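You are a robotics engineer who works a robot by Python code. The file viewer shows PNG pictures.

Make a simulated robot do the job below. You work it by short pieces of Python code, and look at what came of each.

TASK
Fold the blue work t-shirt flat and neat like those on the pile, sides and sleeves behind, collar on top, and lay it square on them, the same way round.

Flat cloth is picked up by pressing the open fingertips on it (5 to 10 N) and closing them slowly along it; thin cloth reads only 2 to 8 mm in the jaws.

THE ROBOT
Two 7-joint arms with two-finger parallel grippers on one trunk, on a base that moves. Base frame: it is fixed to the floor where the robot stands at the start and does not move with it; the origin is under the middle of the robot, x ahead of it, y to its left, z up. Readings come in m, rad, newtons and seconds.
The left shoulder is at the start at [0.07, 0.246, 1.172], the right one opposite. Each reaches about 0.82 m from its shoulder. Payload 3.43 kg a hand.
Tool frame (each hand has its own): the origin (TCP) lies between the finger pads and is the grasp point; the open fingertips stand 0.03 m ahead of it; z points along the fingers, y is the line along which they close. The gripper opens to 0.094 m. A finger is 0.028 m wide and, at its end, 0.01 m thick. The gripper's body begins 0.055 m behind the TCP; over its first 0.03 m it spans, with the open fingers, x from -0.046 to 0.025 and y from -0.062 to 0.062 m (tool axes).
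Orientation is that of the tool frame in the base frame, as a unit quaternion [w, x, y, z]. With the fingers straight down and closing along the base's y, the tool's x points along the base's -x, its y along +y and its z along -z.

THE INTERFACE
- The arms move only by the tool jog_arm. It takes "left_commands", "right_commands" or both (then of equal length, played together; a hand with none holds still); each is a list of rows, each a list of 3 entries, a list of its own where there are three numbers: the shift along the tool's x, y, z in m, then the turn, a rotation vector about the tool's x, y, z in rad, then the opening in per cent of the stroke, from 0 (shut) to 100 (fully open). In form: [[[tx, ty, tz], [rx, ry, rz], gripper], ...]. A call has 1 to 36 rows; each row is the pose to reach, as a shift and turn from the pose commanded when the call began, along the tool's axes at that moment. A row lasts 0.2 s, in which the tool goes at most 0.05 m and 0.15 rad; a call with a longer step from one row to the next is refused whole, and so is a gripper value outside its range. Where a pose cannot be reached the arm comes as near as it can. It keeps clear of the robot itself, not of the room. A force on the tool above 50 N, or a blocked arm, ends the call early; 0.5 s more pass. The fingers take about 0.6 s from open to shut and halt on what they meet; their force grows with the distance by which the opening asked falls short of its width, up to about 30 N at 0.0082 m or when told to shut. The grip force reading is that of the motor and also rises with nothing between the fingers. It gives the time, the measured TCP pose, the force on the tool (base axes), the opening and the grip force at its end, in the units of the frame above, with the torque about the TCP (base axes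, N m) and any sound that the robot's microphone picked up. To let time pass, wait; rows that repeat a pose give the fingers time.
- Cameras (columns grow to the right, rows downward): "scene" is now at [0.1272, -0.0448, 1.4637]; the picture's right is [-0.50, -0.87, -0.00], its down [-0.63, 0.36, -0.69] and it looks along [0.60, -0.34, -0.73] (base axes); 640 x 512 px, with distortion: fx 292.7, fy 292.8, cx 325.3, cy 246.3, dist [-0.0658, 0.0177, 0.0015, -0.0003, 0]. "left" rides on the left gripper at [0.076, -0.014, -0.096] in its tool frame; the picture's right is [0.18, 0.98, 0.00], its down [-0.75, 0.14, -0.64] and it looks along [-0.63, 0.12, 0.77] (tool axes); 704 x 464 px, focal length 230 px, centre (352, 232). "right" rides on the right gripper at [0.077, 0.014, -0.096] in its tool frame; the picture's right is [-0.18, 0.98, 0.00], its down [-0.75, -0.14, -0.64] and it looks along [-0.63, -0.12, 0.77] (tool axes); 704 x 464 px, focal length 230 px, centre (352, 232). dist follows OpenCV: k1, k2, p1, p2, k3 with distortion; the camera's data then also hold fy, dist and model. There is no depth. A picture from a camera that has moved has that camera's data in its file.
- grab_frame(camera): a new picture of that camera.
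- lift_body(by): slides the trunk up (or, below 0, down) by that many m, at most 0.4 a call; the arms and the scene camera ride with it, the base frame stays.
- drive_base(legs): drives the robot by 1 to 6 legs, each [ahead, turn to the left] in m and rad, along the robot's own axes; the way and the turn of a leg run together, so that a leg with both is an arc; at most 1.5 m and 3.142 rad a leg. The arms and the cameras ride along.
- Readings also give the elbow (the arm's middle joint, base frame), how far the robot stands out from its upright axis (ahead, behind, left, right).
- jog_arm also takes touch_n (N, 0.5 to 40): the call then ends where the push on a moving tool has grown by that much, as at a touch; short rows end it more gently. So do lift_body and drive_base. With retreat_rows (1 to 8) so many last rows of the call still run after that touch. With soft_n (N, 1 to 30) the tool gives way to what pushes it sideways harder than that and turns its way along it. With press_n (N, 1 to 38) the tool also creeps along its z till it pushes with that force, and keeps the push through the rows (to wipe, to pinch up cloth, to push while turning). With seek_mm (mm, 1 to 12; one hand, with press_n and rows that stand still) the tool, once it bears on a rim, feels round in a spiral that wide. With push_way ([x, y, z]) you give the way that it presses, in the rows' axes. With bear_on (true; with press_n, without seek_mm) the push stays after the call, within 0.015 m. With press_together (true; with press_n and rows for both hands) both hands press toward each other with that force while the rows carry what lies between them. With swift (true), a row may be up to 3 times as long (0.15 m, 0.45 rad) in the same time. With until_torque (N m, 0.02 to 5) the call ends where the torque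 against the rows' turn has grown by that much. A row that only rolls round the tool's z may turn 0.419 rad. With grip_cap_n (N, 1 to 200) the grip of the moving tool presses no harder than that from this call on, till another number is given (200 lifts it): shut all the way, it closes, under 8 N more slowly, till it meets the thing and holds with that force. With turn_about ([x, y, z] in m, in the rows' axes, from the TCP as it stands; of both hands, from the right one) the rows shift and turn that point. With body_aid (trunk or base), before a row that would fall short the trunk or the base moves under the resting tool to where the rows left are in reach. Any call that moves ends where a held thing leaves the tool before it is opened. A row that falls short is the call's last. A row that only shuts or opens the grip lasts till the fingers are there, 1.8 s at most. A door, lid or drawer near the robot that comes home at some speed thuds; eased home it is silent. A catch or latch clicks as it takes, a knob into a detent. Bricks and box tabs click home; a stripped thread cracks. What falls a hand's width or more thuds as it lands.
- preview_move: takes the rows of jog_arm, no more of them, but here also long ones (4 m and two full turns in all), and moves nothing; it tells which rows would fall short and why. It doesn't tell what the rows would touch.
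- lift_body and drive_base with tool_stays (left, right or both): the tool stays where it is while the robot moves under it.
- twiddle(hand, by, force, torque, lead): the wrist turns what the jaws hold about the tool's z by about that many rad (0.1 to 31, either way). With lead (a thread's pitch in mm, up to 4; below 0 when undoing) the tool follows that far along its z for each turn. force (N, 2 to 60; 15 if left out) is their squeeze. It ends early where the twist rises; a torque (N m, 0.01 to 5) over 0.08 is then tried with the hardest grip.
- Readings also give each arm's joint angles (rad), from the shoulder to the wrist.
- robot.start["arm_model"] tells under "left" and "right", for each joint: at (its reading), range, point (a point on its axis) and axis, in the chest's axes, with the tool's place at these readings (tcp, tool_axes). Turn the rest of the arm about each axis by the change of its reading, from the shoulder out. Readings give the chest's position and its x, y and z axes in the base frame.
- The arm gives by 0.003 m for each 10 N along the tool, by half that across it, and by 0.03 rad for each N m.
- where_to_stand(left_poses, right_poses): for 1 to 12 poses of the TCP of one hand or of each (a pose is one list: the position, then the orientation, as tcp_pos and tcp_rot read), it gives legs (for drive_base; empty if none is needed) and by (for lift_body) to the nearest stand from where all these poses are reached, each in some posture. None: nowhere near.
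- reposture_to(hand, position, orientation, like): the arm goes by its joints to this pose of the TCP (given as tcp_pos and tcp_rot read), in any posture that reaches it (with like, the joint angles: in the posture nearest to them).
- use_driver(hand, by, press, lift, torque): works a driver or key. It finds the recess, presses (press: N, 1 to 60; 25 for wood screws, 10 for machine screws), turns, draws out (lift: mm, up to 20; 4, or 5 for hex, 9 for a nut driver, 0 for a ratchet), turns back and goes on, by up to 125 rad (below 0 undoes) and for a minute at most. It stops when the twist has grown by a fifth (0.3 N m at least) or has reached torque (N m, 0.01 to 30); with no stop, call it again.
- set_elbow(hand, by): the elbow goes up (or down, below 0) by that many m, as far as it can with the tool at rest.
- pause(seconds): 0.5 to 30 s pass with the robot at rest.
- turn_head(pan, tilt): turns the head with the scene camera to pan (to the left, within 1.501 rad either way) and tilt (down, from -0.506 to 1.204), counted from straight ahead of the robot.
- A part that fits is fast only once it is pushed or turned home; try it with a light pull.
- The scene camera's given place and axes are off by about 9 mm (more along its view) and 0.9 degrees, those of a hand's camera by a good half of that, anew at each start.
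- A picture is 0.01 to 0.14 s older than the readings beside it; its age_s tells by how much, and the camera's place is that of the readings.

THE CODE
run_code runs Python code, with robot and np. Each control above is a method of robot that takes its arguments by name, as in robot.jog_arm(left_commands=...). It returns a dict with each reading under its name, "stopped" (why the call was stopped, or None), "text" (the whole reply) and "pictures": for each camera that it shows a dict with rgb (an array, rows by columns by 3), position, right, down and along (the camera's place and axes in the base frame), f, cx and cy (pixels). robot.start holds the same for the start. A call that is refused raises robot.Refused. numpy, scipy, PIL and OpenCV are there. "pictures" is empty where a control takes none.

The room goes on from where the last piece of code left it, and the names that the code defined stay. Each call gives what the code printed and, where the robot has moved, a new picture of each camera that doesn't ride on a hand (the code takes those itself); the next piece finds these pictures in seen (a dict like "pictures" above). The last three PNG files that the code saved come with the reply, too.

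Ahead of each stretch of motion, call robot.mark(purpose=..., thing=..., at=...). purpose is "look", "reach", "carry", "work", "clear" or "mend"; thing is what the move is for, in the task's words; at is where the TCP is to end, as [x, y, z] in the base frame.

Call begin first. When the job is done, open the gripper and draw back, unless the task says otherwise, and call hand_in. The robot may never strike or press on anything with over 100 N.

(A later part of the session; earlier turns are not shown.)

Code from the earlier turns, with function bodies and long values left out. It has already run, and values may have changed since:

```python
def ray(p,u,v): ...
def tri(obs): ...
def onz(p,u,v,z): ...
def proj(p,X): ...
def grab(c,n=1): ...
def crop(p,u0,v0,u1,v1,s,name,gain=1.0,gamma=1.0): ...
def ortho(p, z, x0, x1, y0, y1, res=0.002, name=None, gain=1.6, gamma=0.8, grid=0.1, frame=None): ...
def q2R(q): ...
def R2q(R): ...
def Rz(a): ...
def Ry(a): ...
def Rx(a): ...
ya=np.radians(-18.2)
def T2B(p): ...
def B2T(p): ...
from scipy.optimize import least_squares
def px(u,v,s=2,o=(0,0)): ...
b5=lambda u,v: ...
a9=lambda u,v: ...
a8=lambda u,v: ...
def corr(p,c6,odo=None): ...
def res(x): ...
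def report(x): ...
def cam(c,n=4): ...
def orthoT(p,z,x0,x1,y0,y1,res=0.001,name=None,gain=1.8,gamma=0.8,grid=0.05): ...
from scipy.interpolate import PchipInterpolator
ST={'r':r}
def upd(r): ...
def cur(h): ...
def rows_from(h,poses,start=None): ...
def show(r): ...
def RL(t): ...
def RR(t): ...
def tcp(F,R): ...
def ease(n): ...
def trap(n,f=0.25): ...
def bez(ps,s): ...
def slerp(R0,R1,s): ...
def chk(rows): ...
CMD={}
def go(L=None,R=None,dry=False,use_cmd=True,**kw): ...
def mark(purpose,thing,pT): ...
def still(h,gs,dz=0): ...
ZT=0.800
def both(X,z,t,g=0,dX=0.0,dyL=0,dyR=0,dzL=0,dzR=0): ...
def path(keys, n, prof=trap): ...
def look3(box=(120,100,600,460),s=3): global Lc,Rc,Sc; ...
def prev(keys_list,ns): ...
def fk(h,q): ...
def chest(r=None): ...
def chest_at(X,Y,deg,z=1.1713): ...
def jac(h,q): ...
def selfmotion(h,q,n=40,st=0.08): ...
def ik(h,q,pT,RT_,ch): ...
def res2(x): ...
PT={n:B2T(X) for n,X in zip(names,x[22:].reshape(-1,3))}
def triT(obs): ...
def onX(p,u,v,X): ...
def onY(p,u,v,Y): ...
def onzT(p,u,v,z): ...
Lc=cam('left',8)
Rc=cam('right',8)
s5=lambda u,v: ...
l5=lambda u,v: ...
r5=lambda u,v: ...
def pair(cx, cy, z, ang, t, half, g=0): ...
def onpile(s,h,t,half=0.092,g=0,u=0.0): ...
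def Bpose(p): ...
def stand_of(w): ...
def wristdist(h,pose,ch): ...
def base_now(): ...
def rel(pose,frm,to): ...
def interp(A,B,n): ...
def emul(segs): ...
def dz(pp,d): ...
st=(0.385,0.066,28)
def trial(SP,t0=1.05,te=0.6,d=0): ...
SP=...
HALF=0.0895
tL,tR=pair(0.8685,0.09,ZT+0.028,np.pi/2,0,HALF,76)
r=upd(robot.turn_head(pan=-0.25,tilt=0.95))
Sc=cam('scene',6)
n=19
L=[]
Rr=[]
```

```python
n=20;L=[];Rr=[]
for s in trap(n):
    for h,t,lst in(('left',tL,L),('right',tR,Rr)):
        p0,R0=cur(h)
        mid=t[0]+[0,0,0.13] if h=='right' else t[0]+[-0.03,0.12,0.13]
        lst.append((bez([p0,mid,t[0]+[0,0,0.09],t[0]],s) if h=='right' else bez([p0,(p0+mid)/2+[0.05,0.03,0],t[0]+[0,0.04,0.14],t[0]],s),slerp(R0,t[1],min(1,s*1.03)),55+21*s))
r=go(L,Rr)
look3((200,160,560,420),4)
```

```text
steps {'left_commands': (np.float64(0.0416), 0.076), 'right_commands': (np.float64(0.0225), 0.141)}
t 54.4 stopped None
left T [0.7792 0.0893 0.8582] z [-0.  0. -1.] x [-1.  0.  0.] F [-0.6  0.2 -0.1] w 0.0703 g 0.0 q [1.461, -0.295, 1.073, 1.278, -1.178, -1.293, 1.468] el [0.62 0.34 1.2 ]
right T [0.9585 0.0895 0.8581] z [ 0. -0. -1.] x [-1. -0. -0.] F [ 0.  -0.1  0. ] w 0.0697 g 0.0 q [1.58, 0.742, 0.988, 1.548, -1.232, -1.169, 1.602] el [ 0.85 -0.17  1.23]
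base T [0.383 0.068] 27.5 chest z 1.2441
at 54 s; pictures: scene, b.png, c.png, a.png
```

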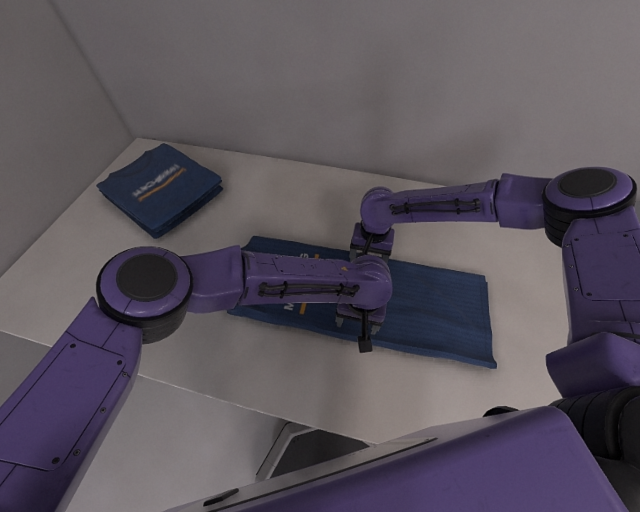

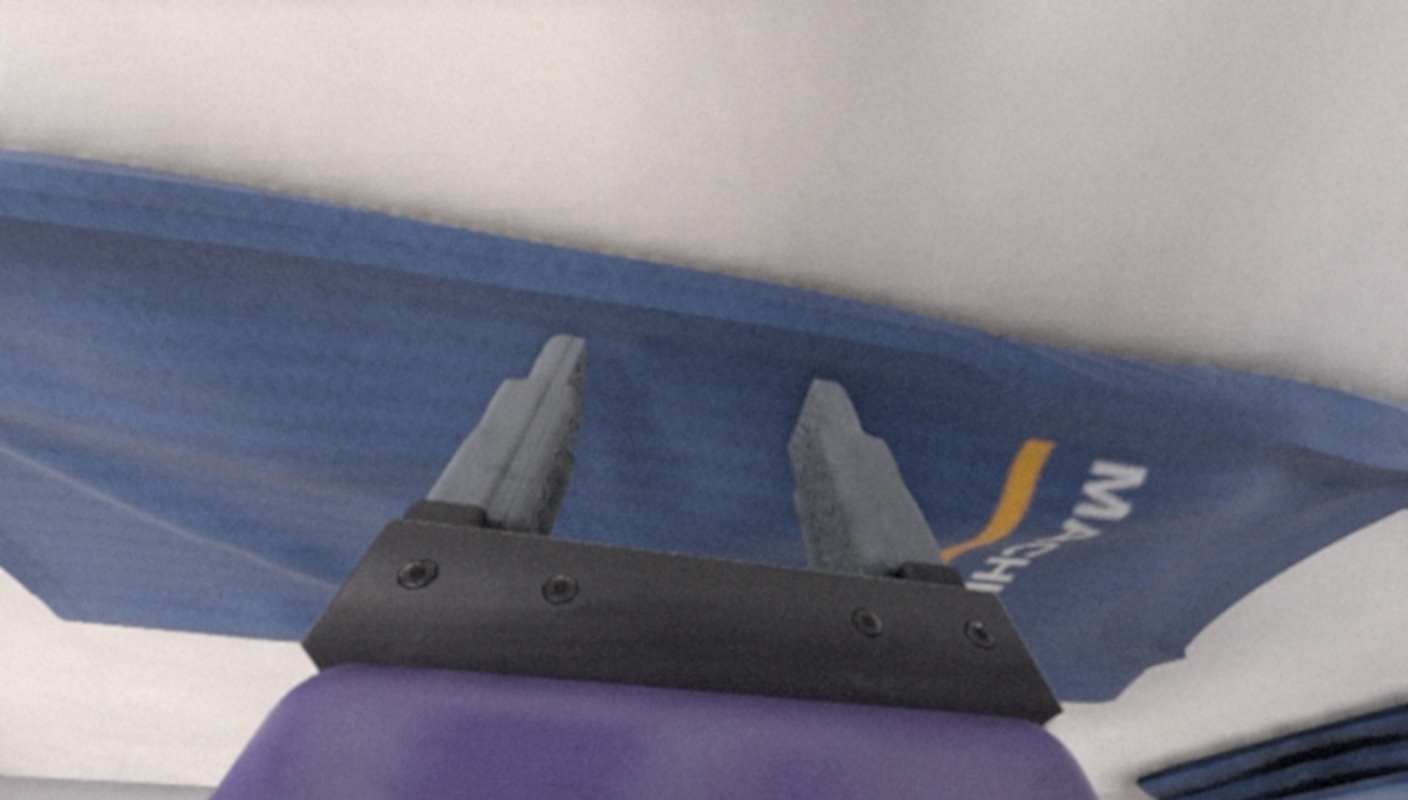

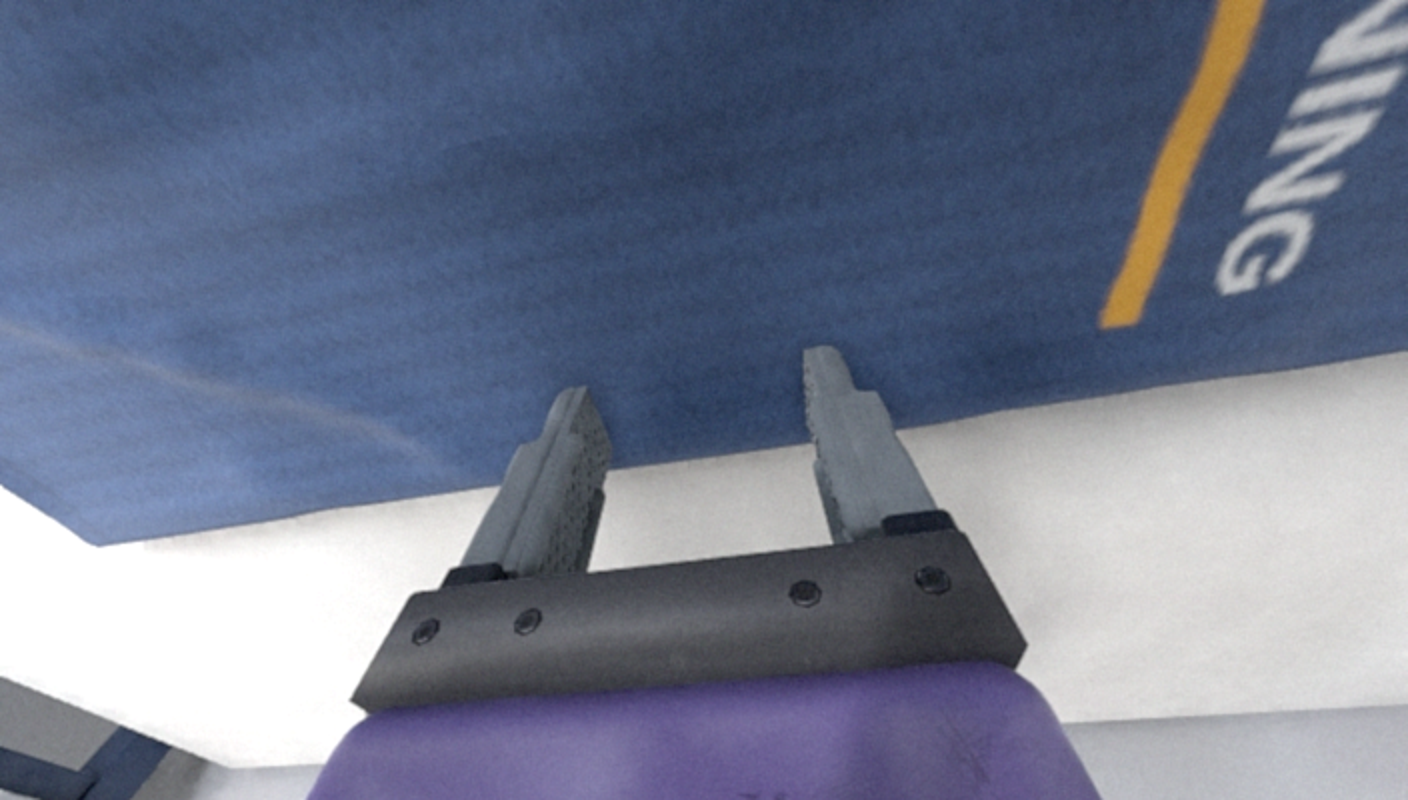

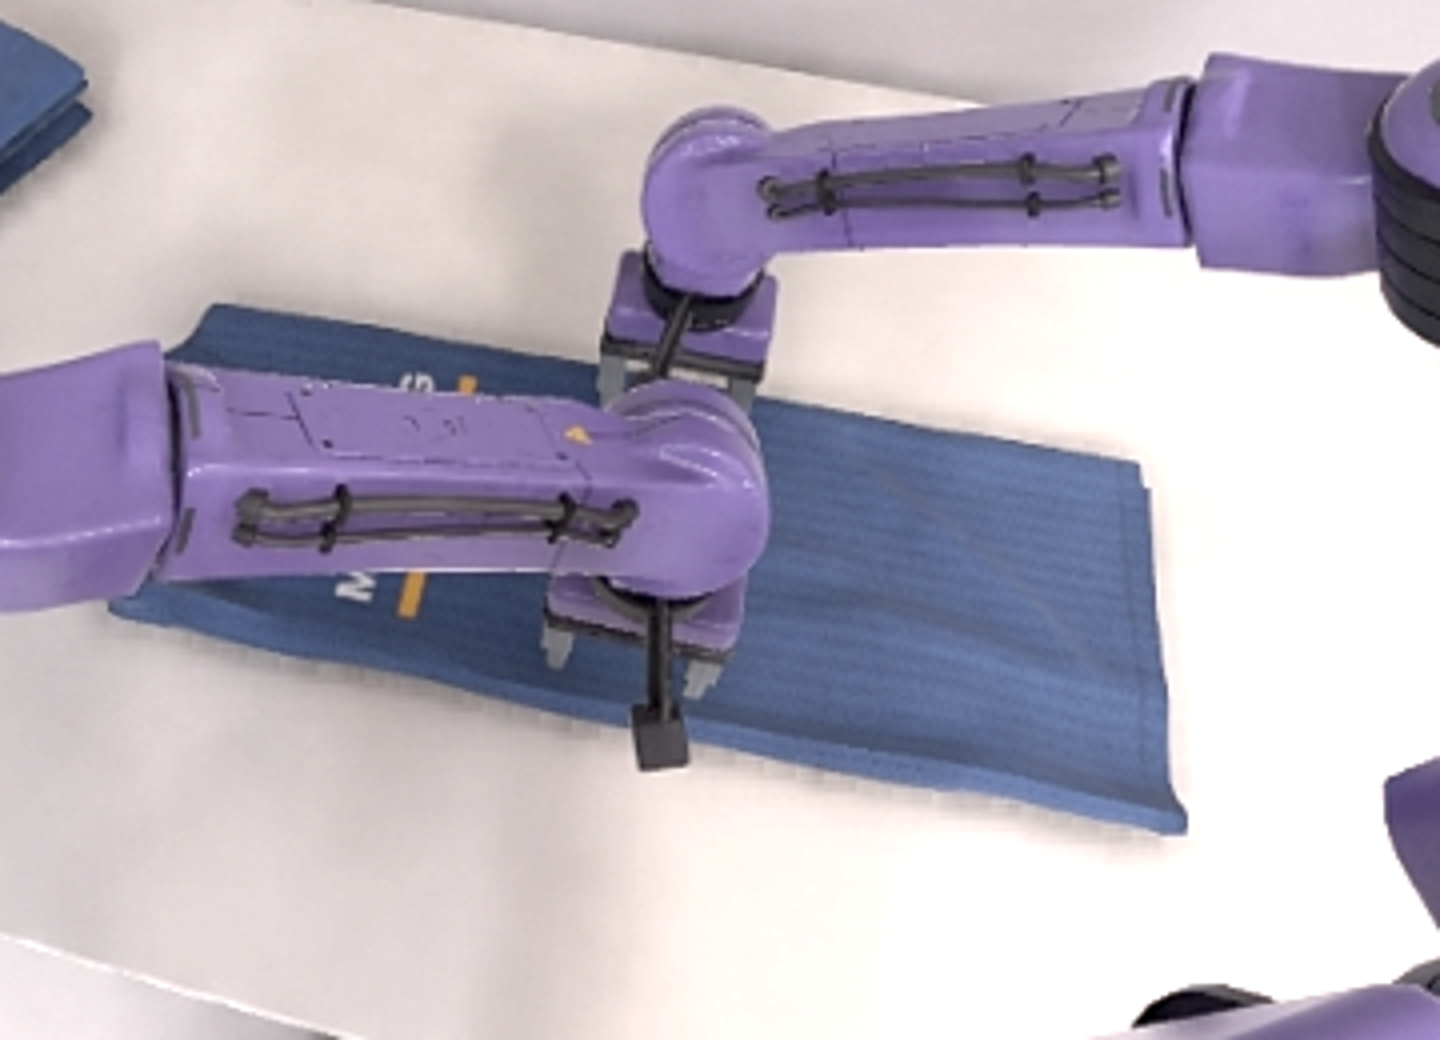

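```python
mark('work','blue work t-shirt',tR[0]-[0,0,0.02])
dd=[-0.006,-0.011,-0.014,-0.014,-0.014,-0.014,-0.014,-0.014]
r=go([(tL[0]+[0,0,d],tL[1],76) for d in dd],[(tR[0]+[0,0,d],tR[1],76) for d in dd],press_n=8)
if min(r['left_contact_force'][2],r['right_contact_force'][2])>4.5:
    gs=[65,54,43,32,21,0,0]
    r=go(still('left',gs),still('right',gs),press_n=8)
look3((200,160,560,420),4)
```

```text
steps {'left_commands': (np.float64(0.006), 0.0), 'right_commands': (np.float64(0.006), 0.0)}
t 56.1 stopped None
left T [0.7786 0.0898 0.8346] z [ 0.  0. -1.] x [-1.  0. -0.] F [1.1 1.3 8.4] w 0.0702 g 0.1 q [1.412, -0.319, 1.031, 1.218, -1.204, -1.25, 1.436] el [0.62 0.33 1.19]
right T [0.9584 0.0904 0.8344] z [ 0.01 -0.   -1.  ] x [-1.   -0.   -0.01] F [ 0.5 -2.1  8.3] w 0.0696 g 0.0 q [1.532, 0.703, 0.974, 1.489, -1.255, -1.11, 1.576] el [ 0.85 -0.16  1.22]
base T [0.383 0.068] 27.5 chest z 1.2442
steps {'left_commands': (0, 0), 'right_commands': (0, 0)}
t 59.6 stopped None
left T [0.7787 0.0897 0.8347] z [ 0.  0. -1.] x [-1.  0. -0.] F [-0.6 -0.3  7.3] w 0.0108 g 27.9 q [1.415, -0.321, 1.028, 1.218, -1.201, -1.243, 1.433] el [0.62 0.33 1.19]
right T [0.9577 0.0908 0.8347] z [ 0.  0. -1.] x [-1. -0. -0.] F [-0.2  0.8  7.3] w 0.0074 g 21.2 q [1.534, 0.705, 0.972, 1.489, -1.246, -1.107, 1.562] el [ 0.85 -0.16  1.22]
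base T [0.383 0.068] 27.5 chest z 1.2441
at 60 s; pictures: scene, b.png, c.png, a.png
```

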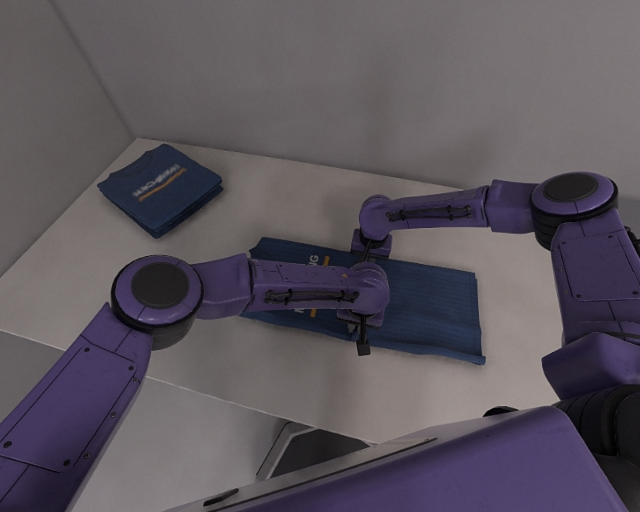

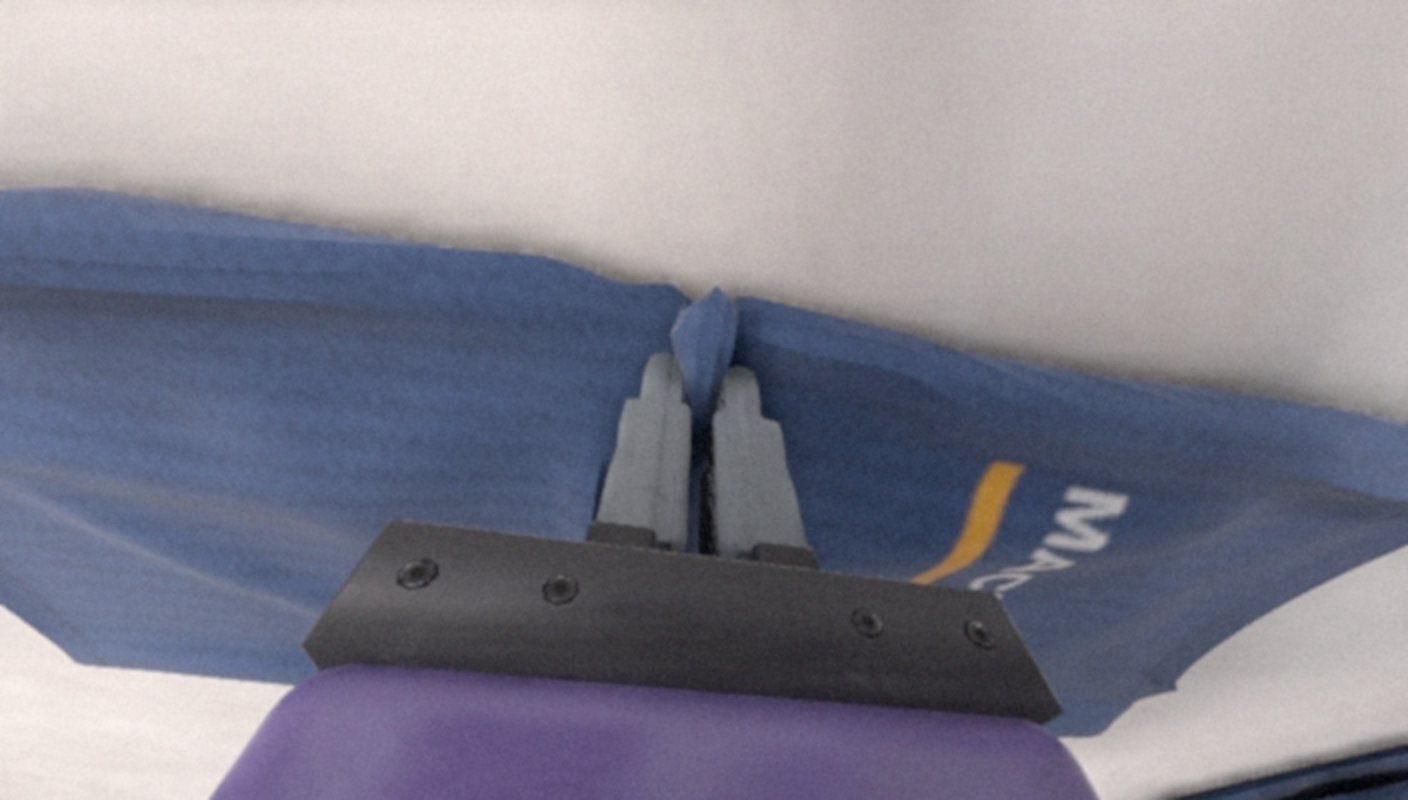

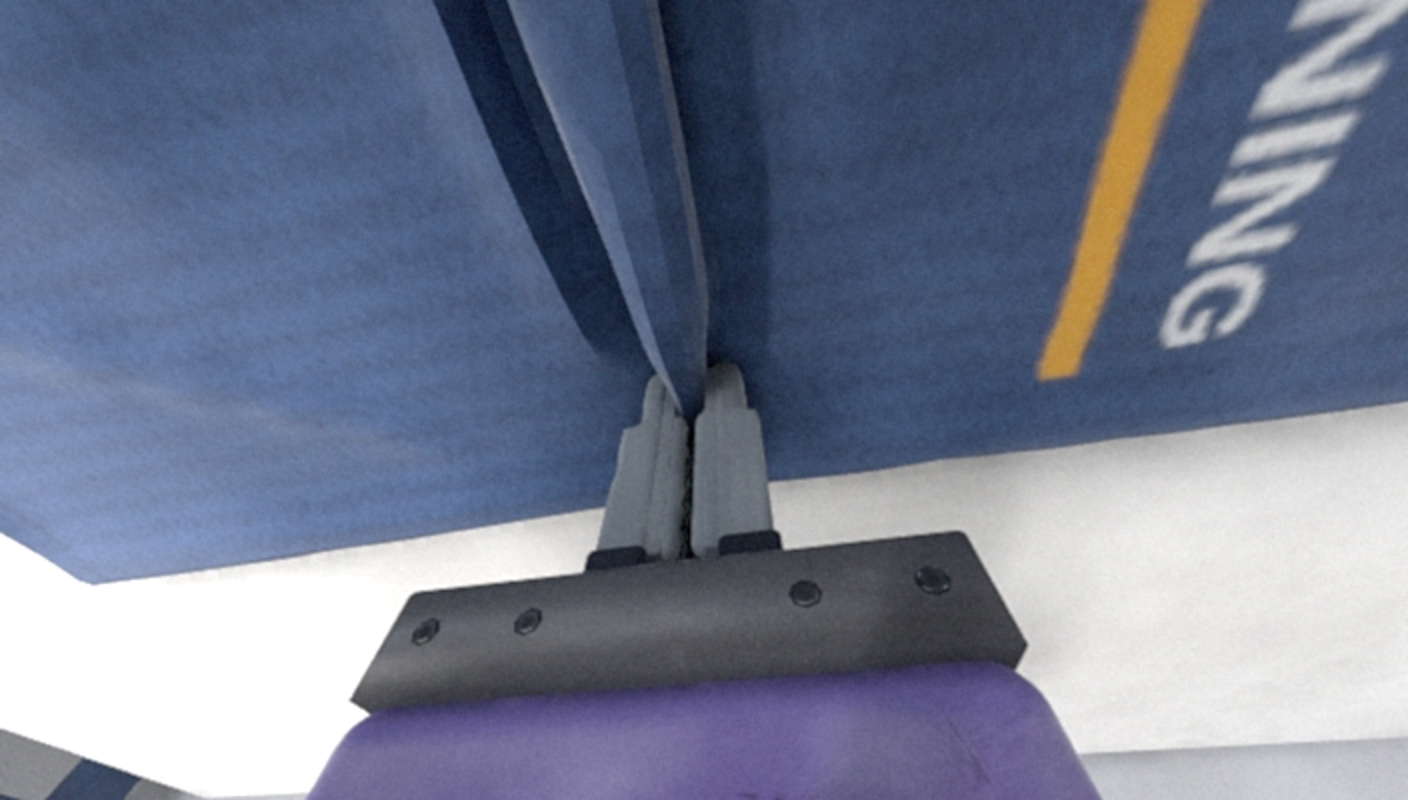

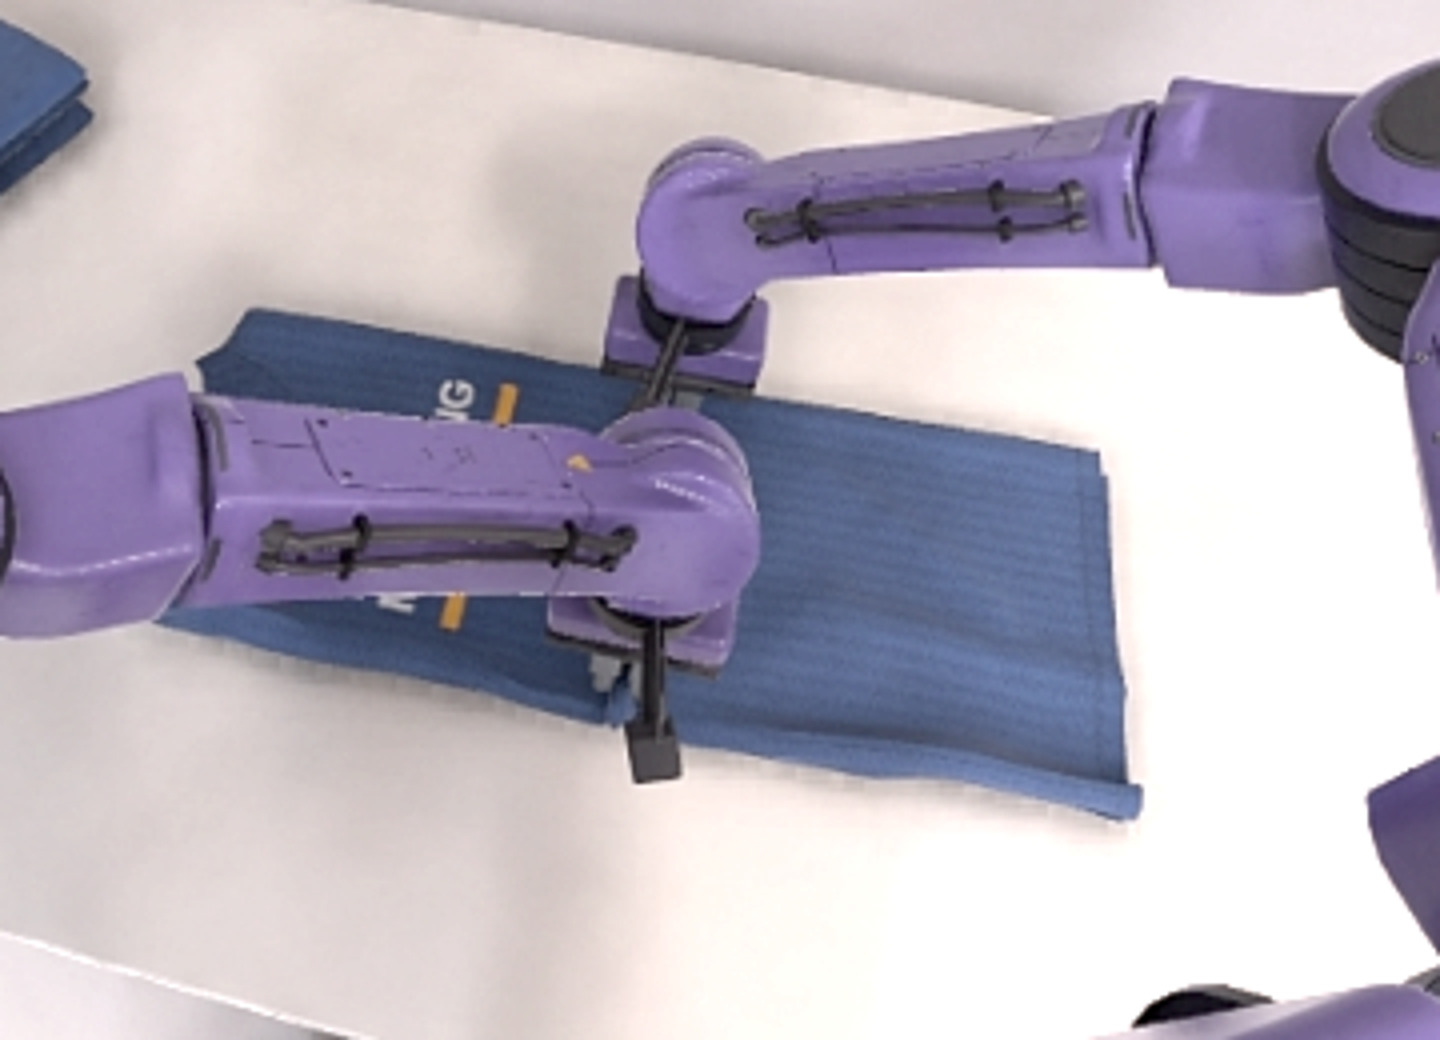

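```python
def path3(keys,n,prof=trap):
    K=np.array(keys,float);d=np.r_[0,np.cumsum(np.linalg.norm(np.diff(K[:,:3],axis=0),axis=1)+1e-6)]
    f=PchipInterpolator(d/d[-1],K,axis=0);return [f(min(s,1)) for s in prof(n)]
for h in('left','right'):
    p,R=cur(h);CMD[h]=(p-[0,0,0.003],R)
ks=path3([[0.8685,0.09,0.003,0],[0.8685,0.115,0.045,0.03],[0.866,0.24,0.18,0.2],[0.848,0.36,0.31,0.42],[0.825,0.40,0.43,0.6]],24)
PP=[pair(k[0],k[1],ZT+k[2],np.pi/2,k[3],HALF+0.0005,0) for k in ks]
mark('work','blue work t-shirt',PP[-1][1][0])
r=go([a for a,b in PP],[b for a,b in PP])
look3((0,0,640,512),2)
```

```text
steps {'left_commands': (np.float64(0.0301), 0.04), 'right_commands': (np.float64(0.0301), 0.04)}
t 64.9 stopped None
left T [0.7362 0.3833 1.2541] z [-0.01  0.56 -0.83] x [-1.   -0.01  0.  ] F [-0.7  1.1 -1.4] w 0.0101 g 25.3 q [2.499, 0.328, 1.075, 1.792, -0.457, -2.138, 1.412] el [0.46 0.46 1.46]
right T [0.9173 0.3842 1.2531] z [-0.    0.56 -0.83] x [-1.  0.  0.] F [ 0.   0.3 -0.2] w 0.007 g 19.9 q [1.972, 0.269, 1.435, 1.145, -0.703, -1.323, 1.71] el [ 0.82 -0.04  1.35]
base T [0.383 0.068] 27.5 chest z 1.2466
at 66 s; pictures: scene, b.png, c.png, a.png
```

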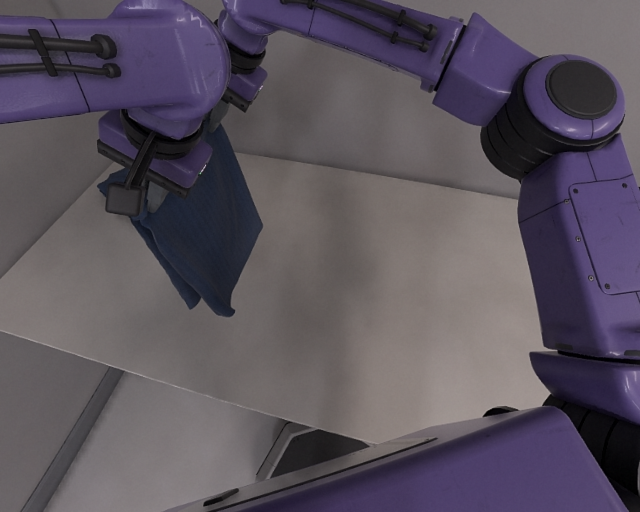

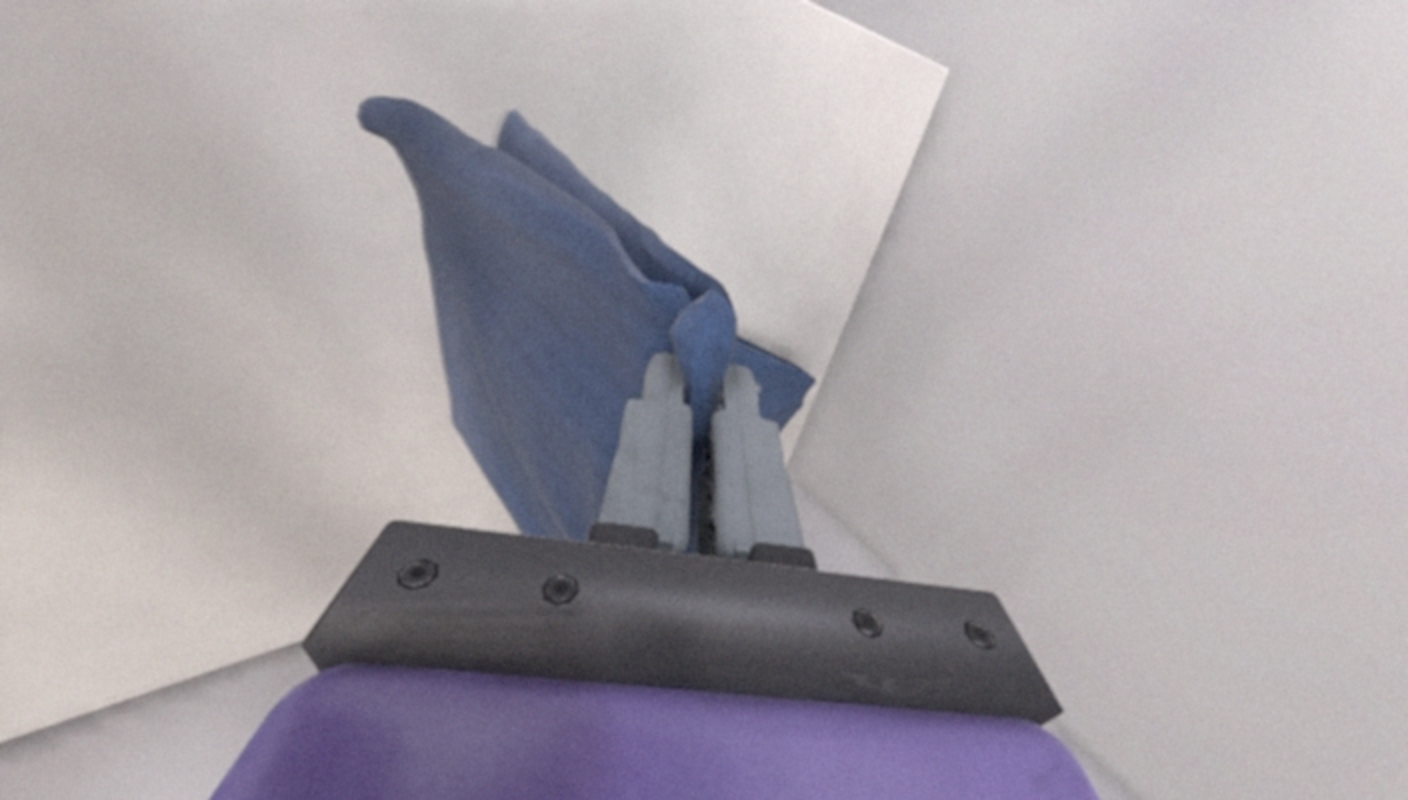

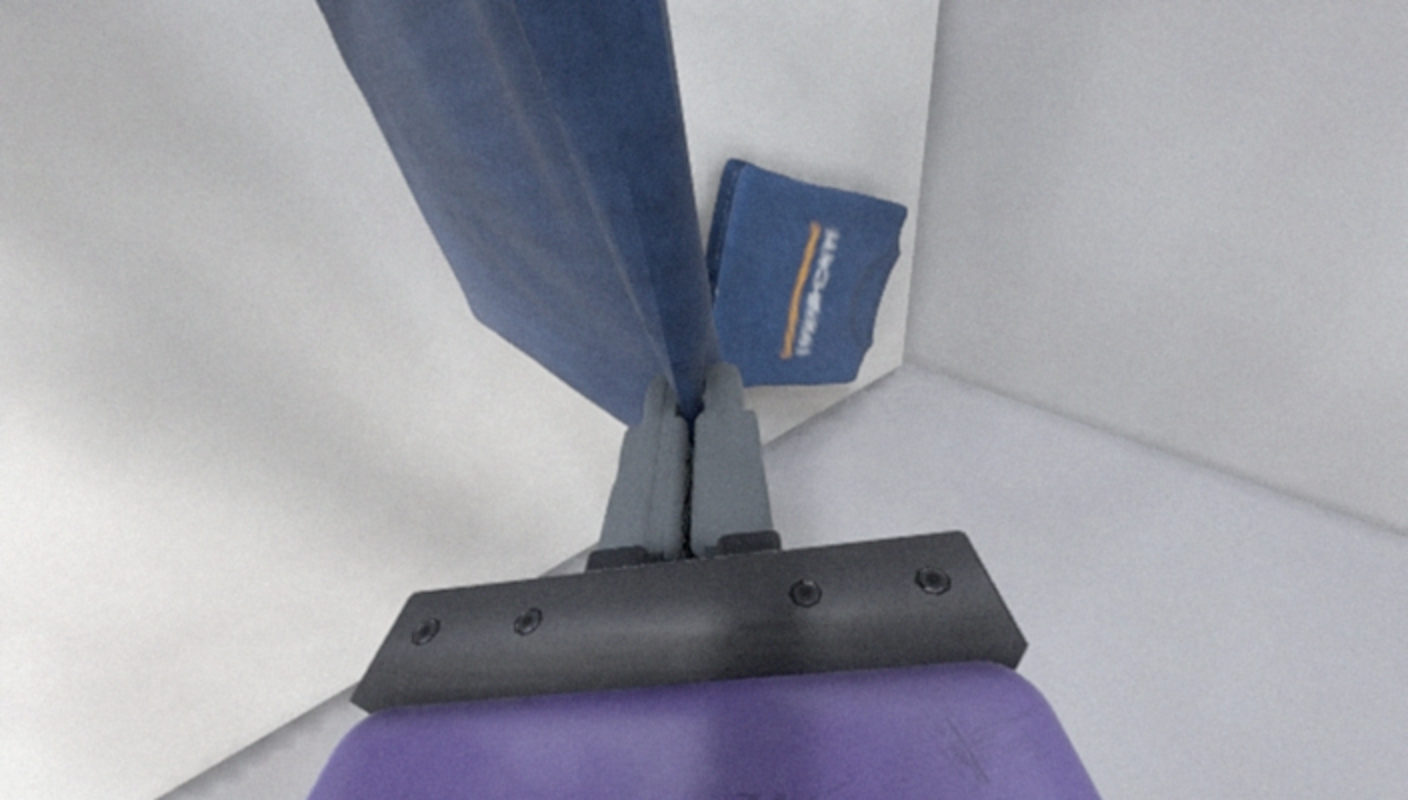

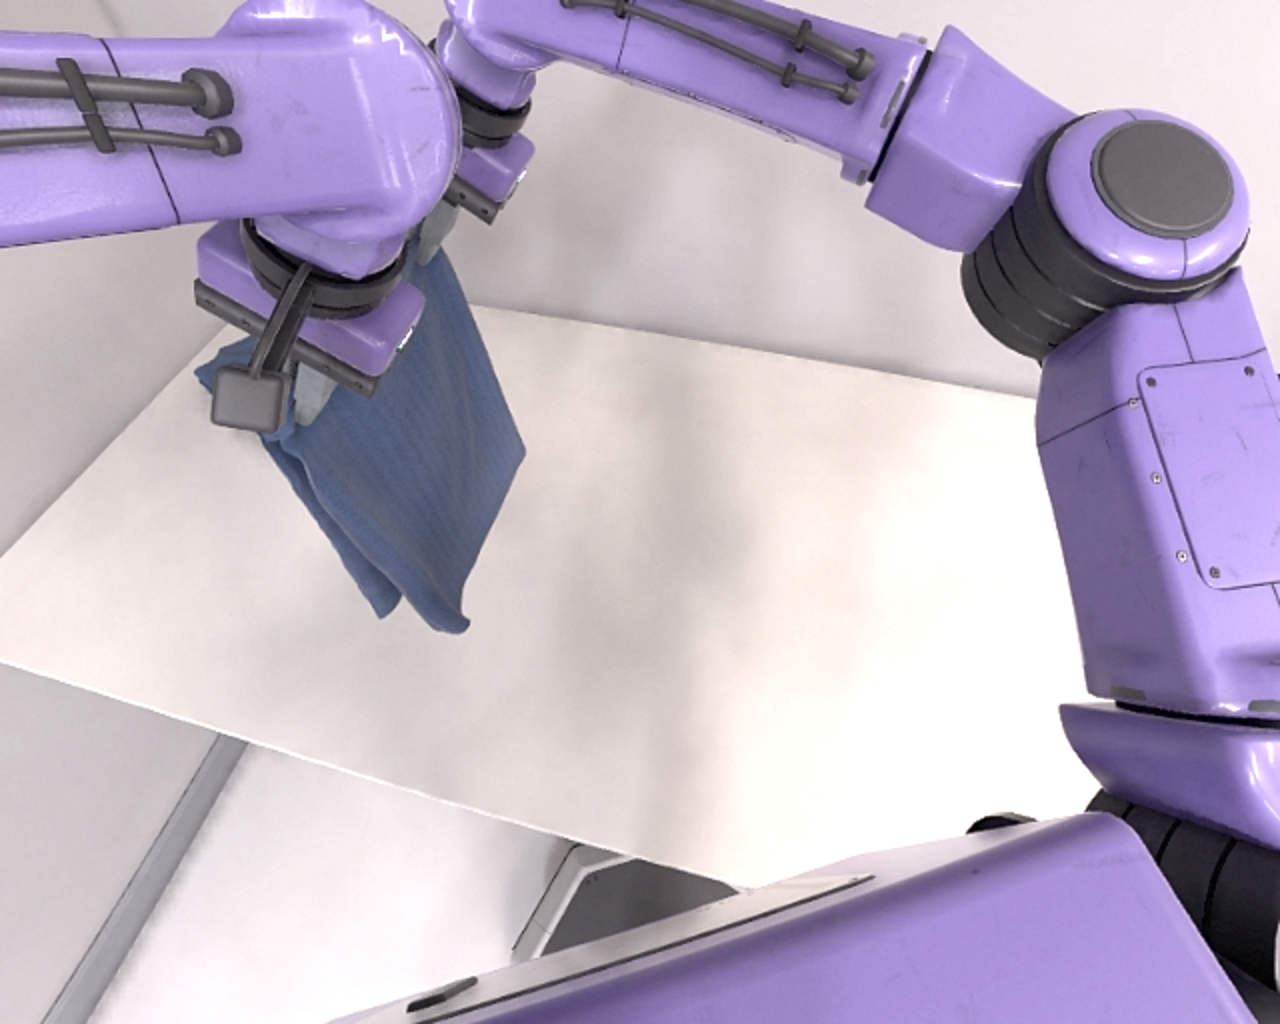

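```python
print('hemN',triT([(Sc,*px(468,624)),(Lc,*px(360,115))]))
print('hemF',triT([(Sc,*px(526,453)),(Lc,*px(453,422)),(Rc,*px(474,315))]))
print('shN',triT([(Sc,*px(382,618)),(Lc,*px(515,109))]))
for nm,uv in dict(pFN=(745,164),pCN=(908,207),pCF=(855,381),pbarN=(816,224),pbarF=(784,357),pneckN=(899,246),pneckF=(867,352)).items():
    print(nm,onzT(Rc,*px(*uv),PT[nm][2]),PT[nm].round(3))
b0=base_now();print(b0)
def sim_legs(b,legs):
    x_,y_,th=b[0],b[1],np.radians(b[2]);out=[]
    for a,t in legs:
        for i in range(10):
            k=1 if abs(t)<1e-6 else np.sin(t/20)/(t/20)
            x_+=k*a/10*np.cos(th+t/20);y_+=k*a/10*np.sin(th+t/20);th+=t/10;out.append((x_,y_,np.degrees(th)))
    return np.array(out)
def plan(b,goal,R=0.25,a0=0.0):
    f=lambda v:(sim_legs(b,[[a0,v[0]],[v[1],0],[R*abs(v[2]),v[2]]])[-1]-goal)*[1,1,0.01]
    v=least_squares(f,[0.7,0.3,-1.0]).x;return [[a0,float(v[0])],[float(v[1]),0.0],[float(R*abs(v[2])),float(v[2])]]
b1=(b0[0],b0[1],50.5)
legs=plan(b1,np.array([0.505,0.60,27]),0.2);print(legs)
tr=sim_legs(b1,legs)
for bb in tr[::3]:
    print(bb.round(3),[rel((*cur(h),0),b1,bb)[0][:2].round(2) for h in('left','right')])
```

```text
hemN (array([0.711, 0.348, 0.93 ]), [0.0014, 0.0014])
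hemF (array([0.945, 0.368, 0.924]), [0.0016, 0.0009, 0.0008])
shN (array([0.694, 0.437, 0.936]), [0.0015, 0.0015])
pFN [0.916 0.714 0.848] [0.92  0.713 0.848]
pCN [1.037 1.004 0.852] [1.042 1.004 0.852]
pCF [1.29  0.899 0.85 ] [1.292 0.899 0.85 ]
pbarN [1.007 0.815 0.853] [1.011 0.818 0.853]
pbarF [1.17  0.741 0.854] [1.173 0.742 0.854]
pneckN [1.095 1.005 0.84 ] [1.109 1.009 0.84 ]
pneckF [1.256 0.942 0.838] [1.25  0.957 0.838]
(np.float64(0.3829163636255652), np.float64(0.06768425568604501), np.float64(27.48191628111934))
[[0.0, 0.6534093757570333], [0.3615462210880566, 0.0], [0.2127123499951447, -1.0635617499757235]]
[ 0.383  0.068 54.244] [array([0.71, 0.41]), array([0.9 , 0.42])]
[ 0.383  0.068 65.475] [array([0.64, 0.46]), array([0.82, 0.51])]
[3.8300e-01 6.8000e-02 7.6706e+01] [array([0.56, 0.51]), array([0.72, 0.59])]
[3.8300e-01 6.8000e-02 8.7938e+01] [array([0.47, 0.53]), array([0.61, 0.64])]
[ 0.387  0.176 87.938] [array([0.48, 0.64]), array([0.62, 0.75])]
[ 0.391  0.284 87.938] [array([0.48, 0.75]), array([0.62, 0.86])]
[ 0.395  0.393 87.938] [array([0.48, 0.86]), array([0.63, 0.97])]
[ 0.402  0.471 75.75 ] [array([0.59, 0.91]), array([0.75, 0.99])]
[ 0.427  0.529 57.469] [array([0.74, 0.89]), array([0.92, 0.91])]
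[ 0.469  0.577 39.188] [array([0.88, 0.82]), array([1.06, 0.78])]
at 66 s; pictures: none, as the robot has not moved
```

```python
def emul2(segs):
    now=base_now();L=[(*cur('left'),0)];Rr=[(*cur('right'),0)]
    for (a,b_),st,n in segs:
        L+=interp(L[-1],rel(a,st,now),n);Rr+=interp(Rr[-1],rel(b_,st,now),n)
    return robot.preview_move(left_commands=rows_from('left',L[1:]),right_commands=rows_from('right',Rr[1:]))['text']
here=((*cur('left'),0),(*cur('right'),0))
def trial(SP,s0=0.375,t0=1.1,te=0.6):
    tx=emul2([(here,b1,7),(onpile(s0,0.345,t0,HALF),SP,9),(onpile(s0,0.30,t0,HALF),SP,2),(onpile(0.02,0.018,te,HALF),SP,13),(onpile(-0.015,0.05,te-0.1,HALF),SP,3),(onpile(-0.02,0.12,0.3,HALF),SP,2)])
    ch=chest_at(*SP,1.246);a,b_=onpile(s0,0.345,t0,HALF)
    print(SP,s0,t0,te,round(wristdist('left',a,ch),3),round(wristdist('right',b_,ch),3),tx[:260])
for SP in [(0.505,0.60,27),(0.51,0.61,29),(0.515,0.60,30),(0.51,0.63,26),(0.52,0.62,27),(0.52,0.60,32)]: trial(SP)
trial((0.51,0.63,29),te=0.45);trial((0.51,0.62,28),te=0.5,t0=1.2)
```

```text
(0.505, 0.6, 27) 0.375 1.1 0.6 0.576 0.639 right hand would fall short: row 16, 17, 18 (row 16: the arm is stretched; short by 0.012 m and 0.017 rad; another posture of the arm reaches the last pose; with body_aid the robot looks for a place from which the rows are in reach)
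(0.51, 0.61, 29) 0.375 1.1 0.6 0.58 0.62 every row is in reach
(0.515, 0.6, 30) 0.375 1.1 0.6 0.579 0.617 every row is in reach
(0.51, 0.63, 26) 0.375 1.1 0.6 0.567 0.622 every row is in reach
(0.52, 0.62, 27) 0.375 1.1 0.6 0.562 0.615 every row is in reach
(0.52, 0.6, 32) 0.375 1.1 0.6 0.583 0.605 every row is in reach
(0.51, 0.63, 29) 0.375 1.1 0.45 0.58 0.609 every row is in reach
(0.51, 0.62, 28) 0.375 1.2 0.5 0.571 0.61 every row is in reach
at 66 s; pictures: scene
```

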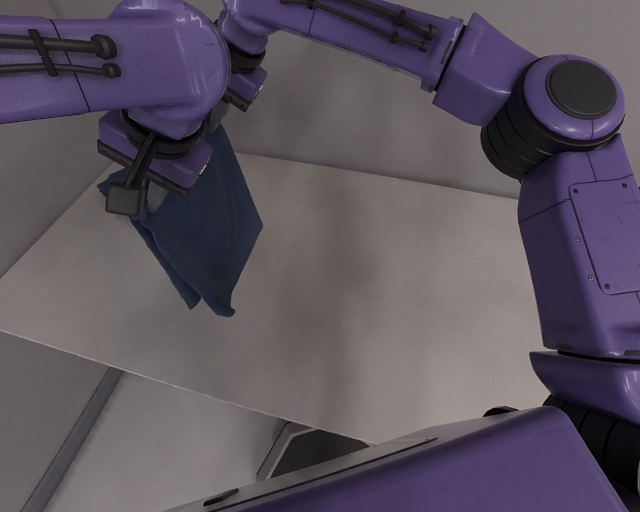

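```python
GOAL=np.array([0.52,0.615,30])
mark('carry','blue work t-shirt',onpile(0.37,0.345,1.1,HALF)[1][0])
r=upd(robot.drive_base(legs=[[0.0,0.40]],tool_stays='both'));show(r)
b1=base_now();legs=plan(b1,GOAL,0.2);print(legs)
if r['stopped'] is None:
    r=upd(robot.drive_base(legs=legs[:2]));show(r)
b2=base_now()
f=lambda v:(sim_legs(b2,[[v[0],v[1]],[v[2],0]])[-1]-GOAL)*[1,1,0.01]
v=least_squares(f,[0.2,-1.0,0.02]).x;print(v)
f=lambda v:(sim_legs(b2,[[v[0],0],[v[1],v[2]]])[-1]-GOAL)*[1,1,0.01]
v2=least_squares(f,[0.02,0.2,-1.0]).x;print(v2)
CMD.clear()
```

```text
t 70.3 stopped None
left T [0.7385 0.3813 1.2539] z [ 0.    0.56 -0.83] x [-1.  0.  0.] F [-1.4  0.4 -1. ] w 0.0101 g 25.2 q [2.314, -0.122, 1.304, 1.361, -0.581, -2.11, 1.166] el [0.43 0.4  1.43]
right T [0.9198 0.3804 1.253 ] z [ 0.    0.56 -0.83] x [-1.    0.01  0.  ] F [-0.5  0.5  0.3] w 0.007 g 20.2 q [2.157, 0.956, 1.288, 1.677, -0.848, -1.353, 1.974] el [ 0.89 -0.05  1.34]
base T [0.387 0.066] 50.2 chest z 1.2462
[[0.0, 0.610532710884704], [0.39421282743613545, 0.0], [0.1925167718294245, -0.9625838591471225]]
t 74.7 stopped None
left T [0.5368 0.9099 1.2547] z [-0.32  0.47 -0.83] x [-0.83 -0.56 -0.  ] F [-0.8 -0.2 -1.9] w 0.0098 g 23.9 q [2.316, -0.122, 1.3, 1.361, -0.583, -2.107, 1.166] el [0.27 0.75 1.43]
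right T [0.6872 1.0108 1.2538] z [-0.31  0.47 -0.83] x [-0.83 -0.55  0.  ] F [0.1 0.3 0.1] w 0.007 g 20.1 q [2.159, 0.956, 1.285, 1.679, -0.848, -1.347, 1.976] el [0.91 0.64 1.34]
base T [0.424 0.452] 84.3 chest z 1.2463
[ 0.2123443  -0.94805115 -0.01688746]
[ 0.01688746  0.18113784 -0.94805115]
at 75 s; pictures: scene
```

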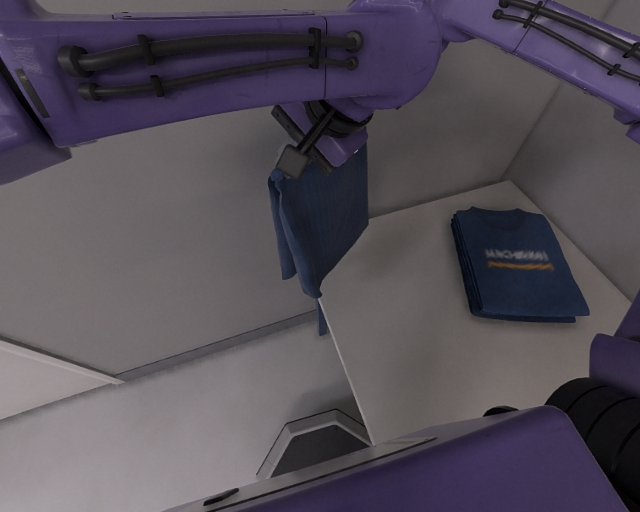

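```python
r=upd(robot.drive_base(legs=[[0.196,-0.95]]));show(r)
look3((0,0,640,512),2)
```

```text
t 80.0 stopped None
left T [0.9637 0.784  1.2541] z [ 0.2   0.53 -0.83] x [-0.94  0.35 -0.  ] F [-0.7 -0.  -1.1] w 0.0093 g 23.4 q [2.316, -0.12, 1.302, 1.363, -0.586, -2.1, 1.161] el [0.68 0.91 1.43]
right T [1.1322 0.7201 1.2528] z [ 0.2   0.52 -0.83] x [-0.93  0.36  0.  ] F [ 0.  -0.1 -0.5] w 0.0069 g 19.7 q [2.162, 0.956, 1.281, 1.681, -0.85, -1.347, 1.979] el [0.96 0.32 1.34]
base T [0.525 0.609] 30.1 chest z 1.2462
at 82 s; pictures: scene, b.png, c.png, a.png
```

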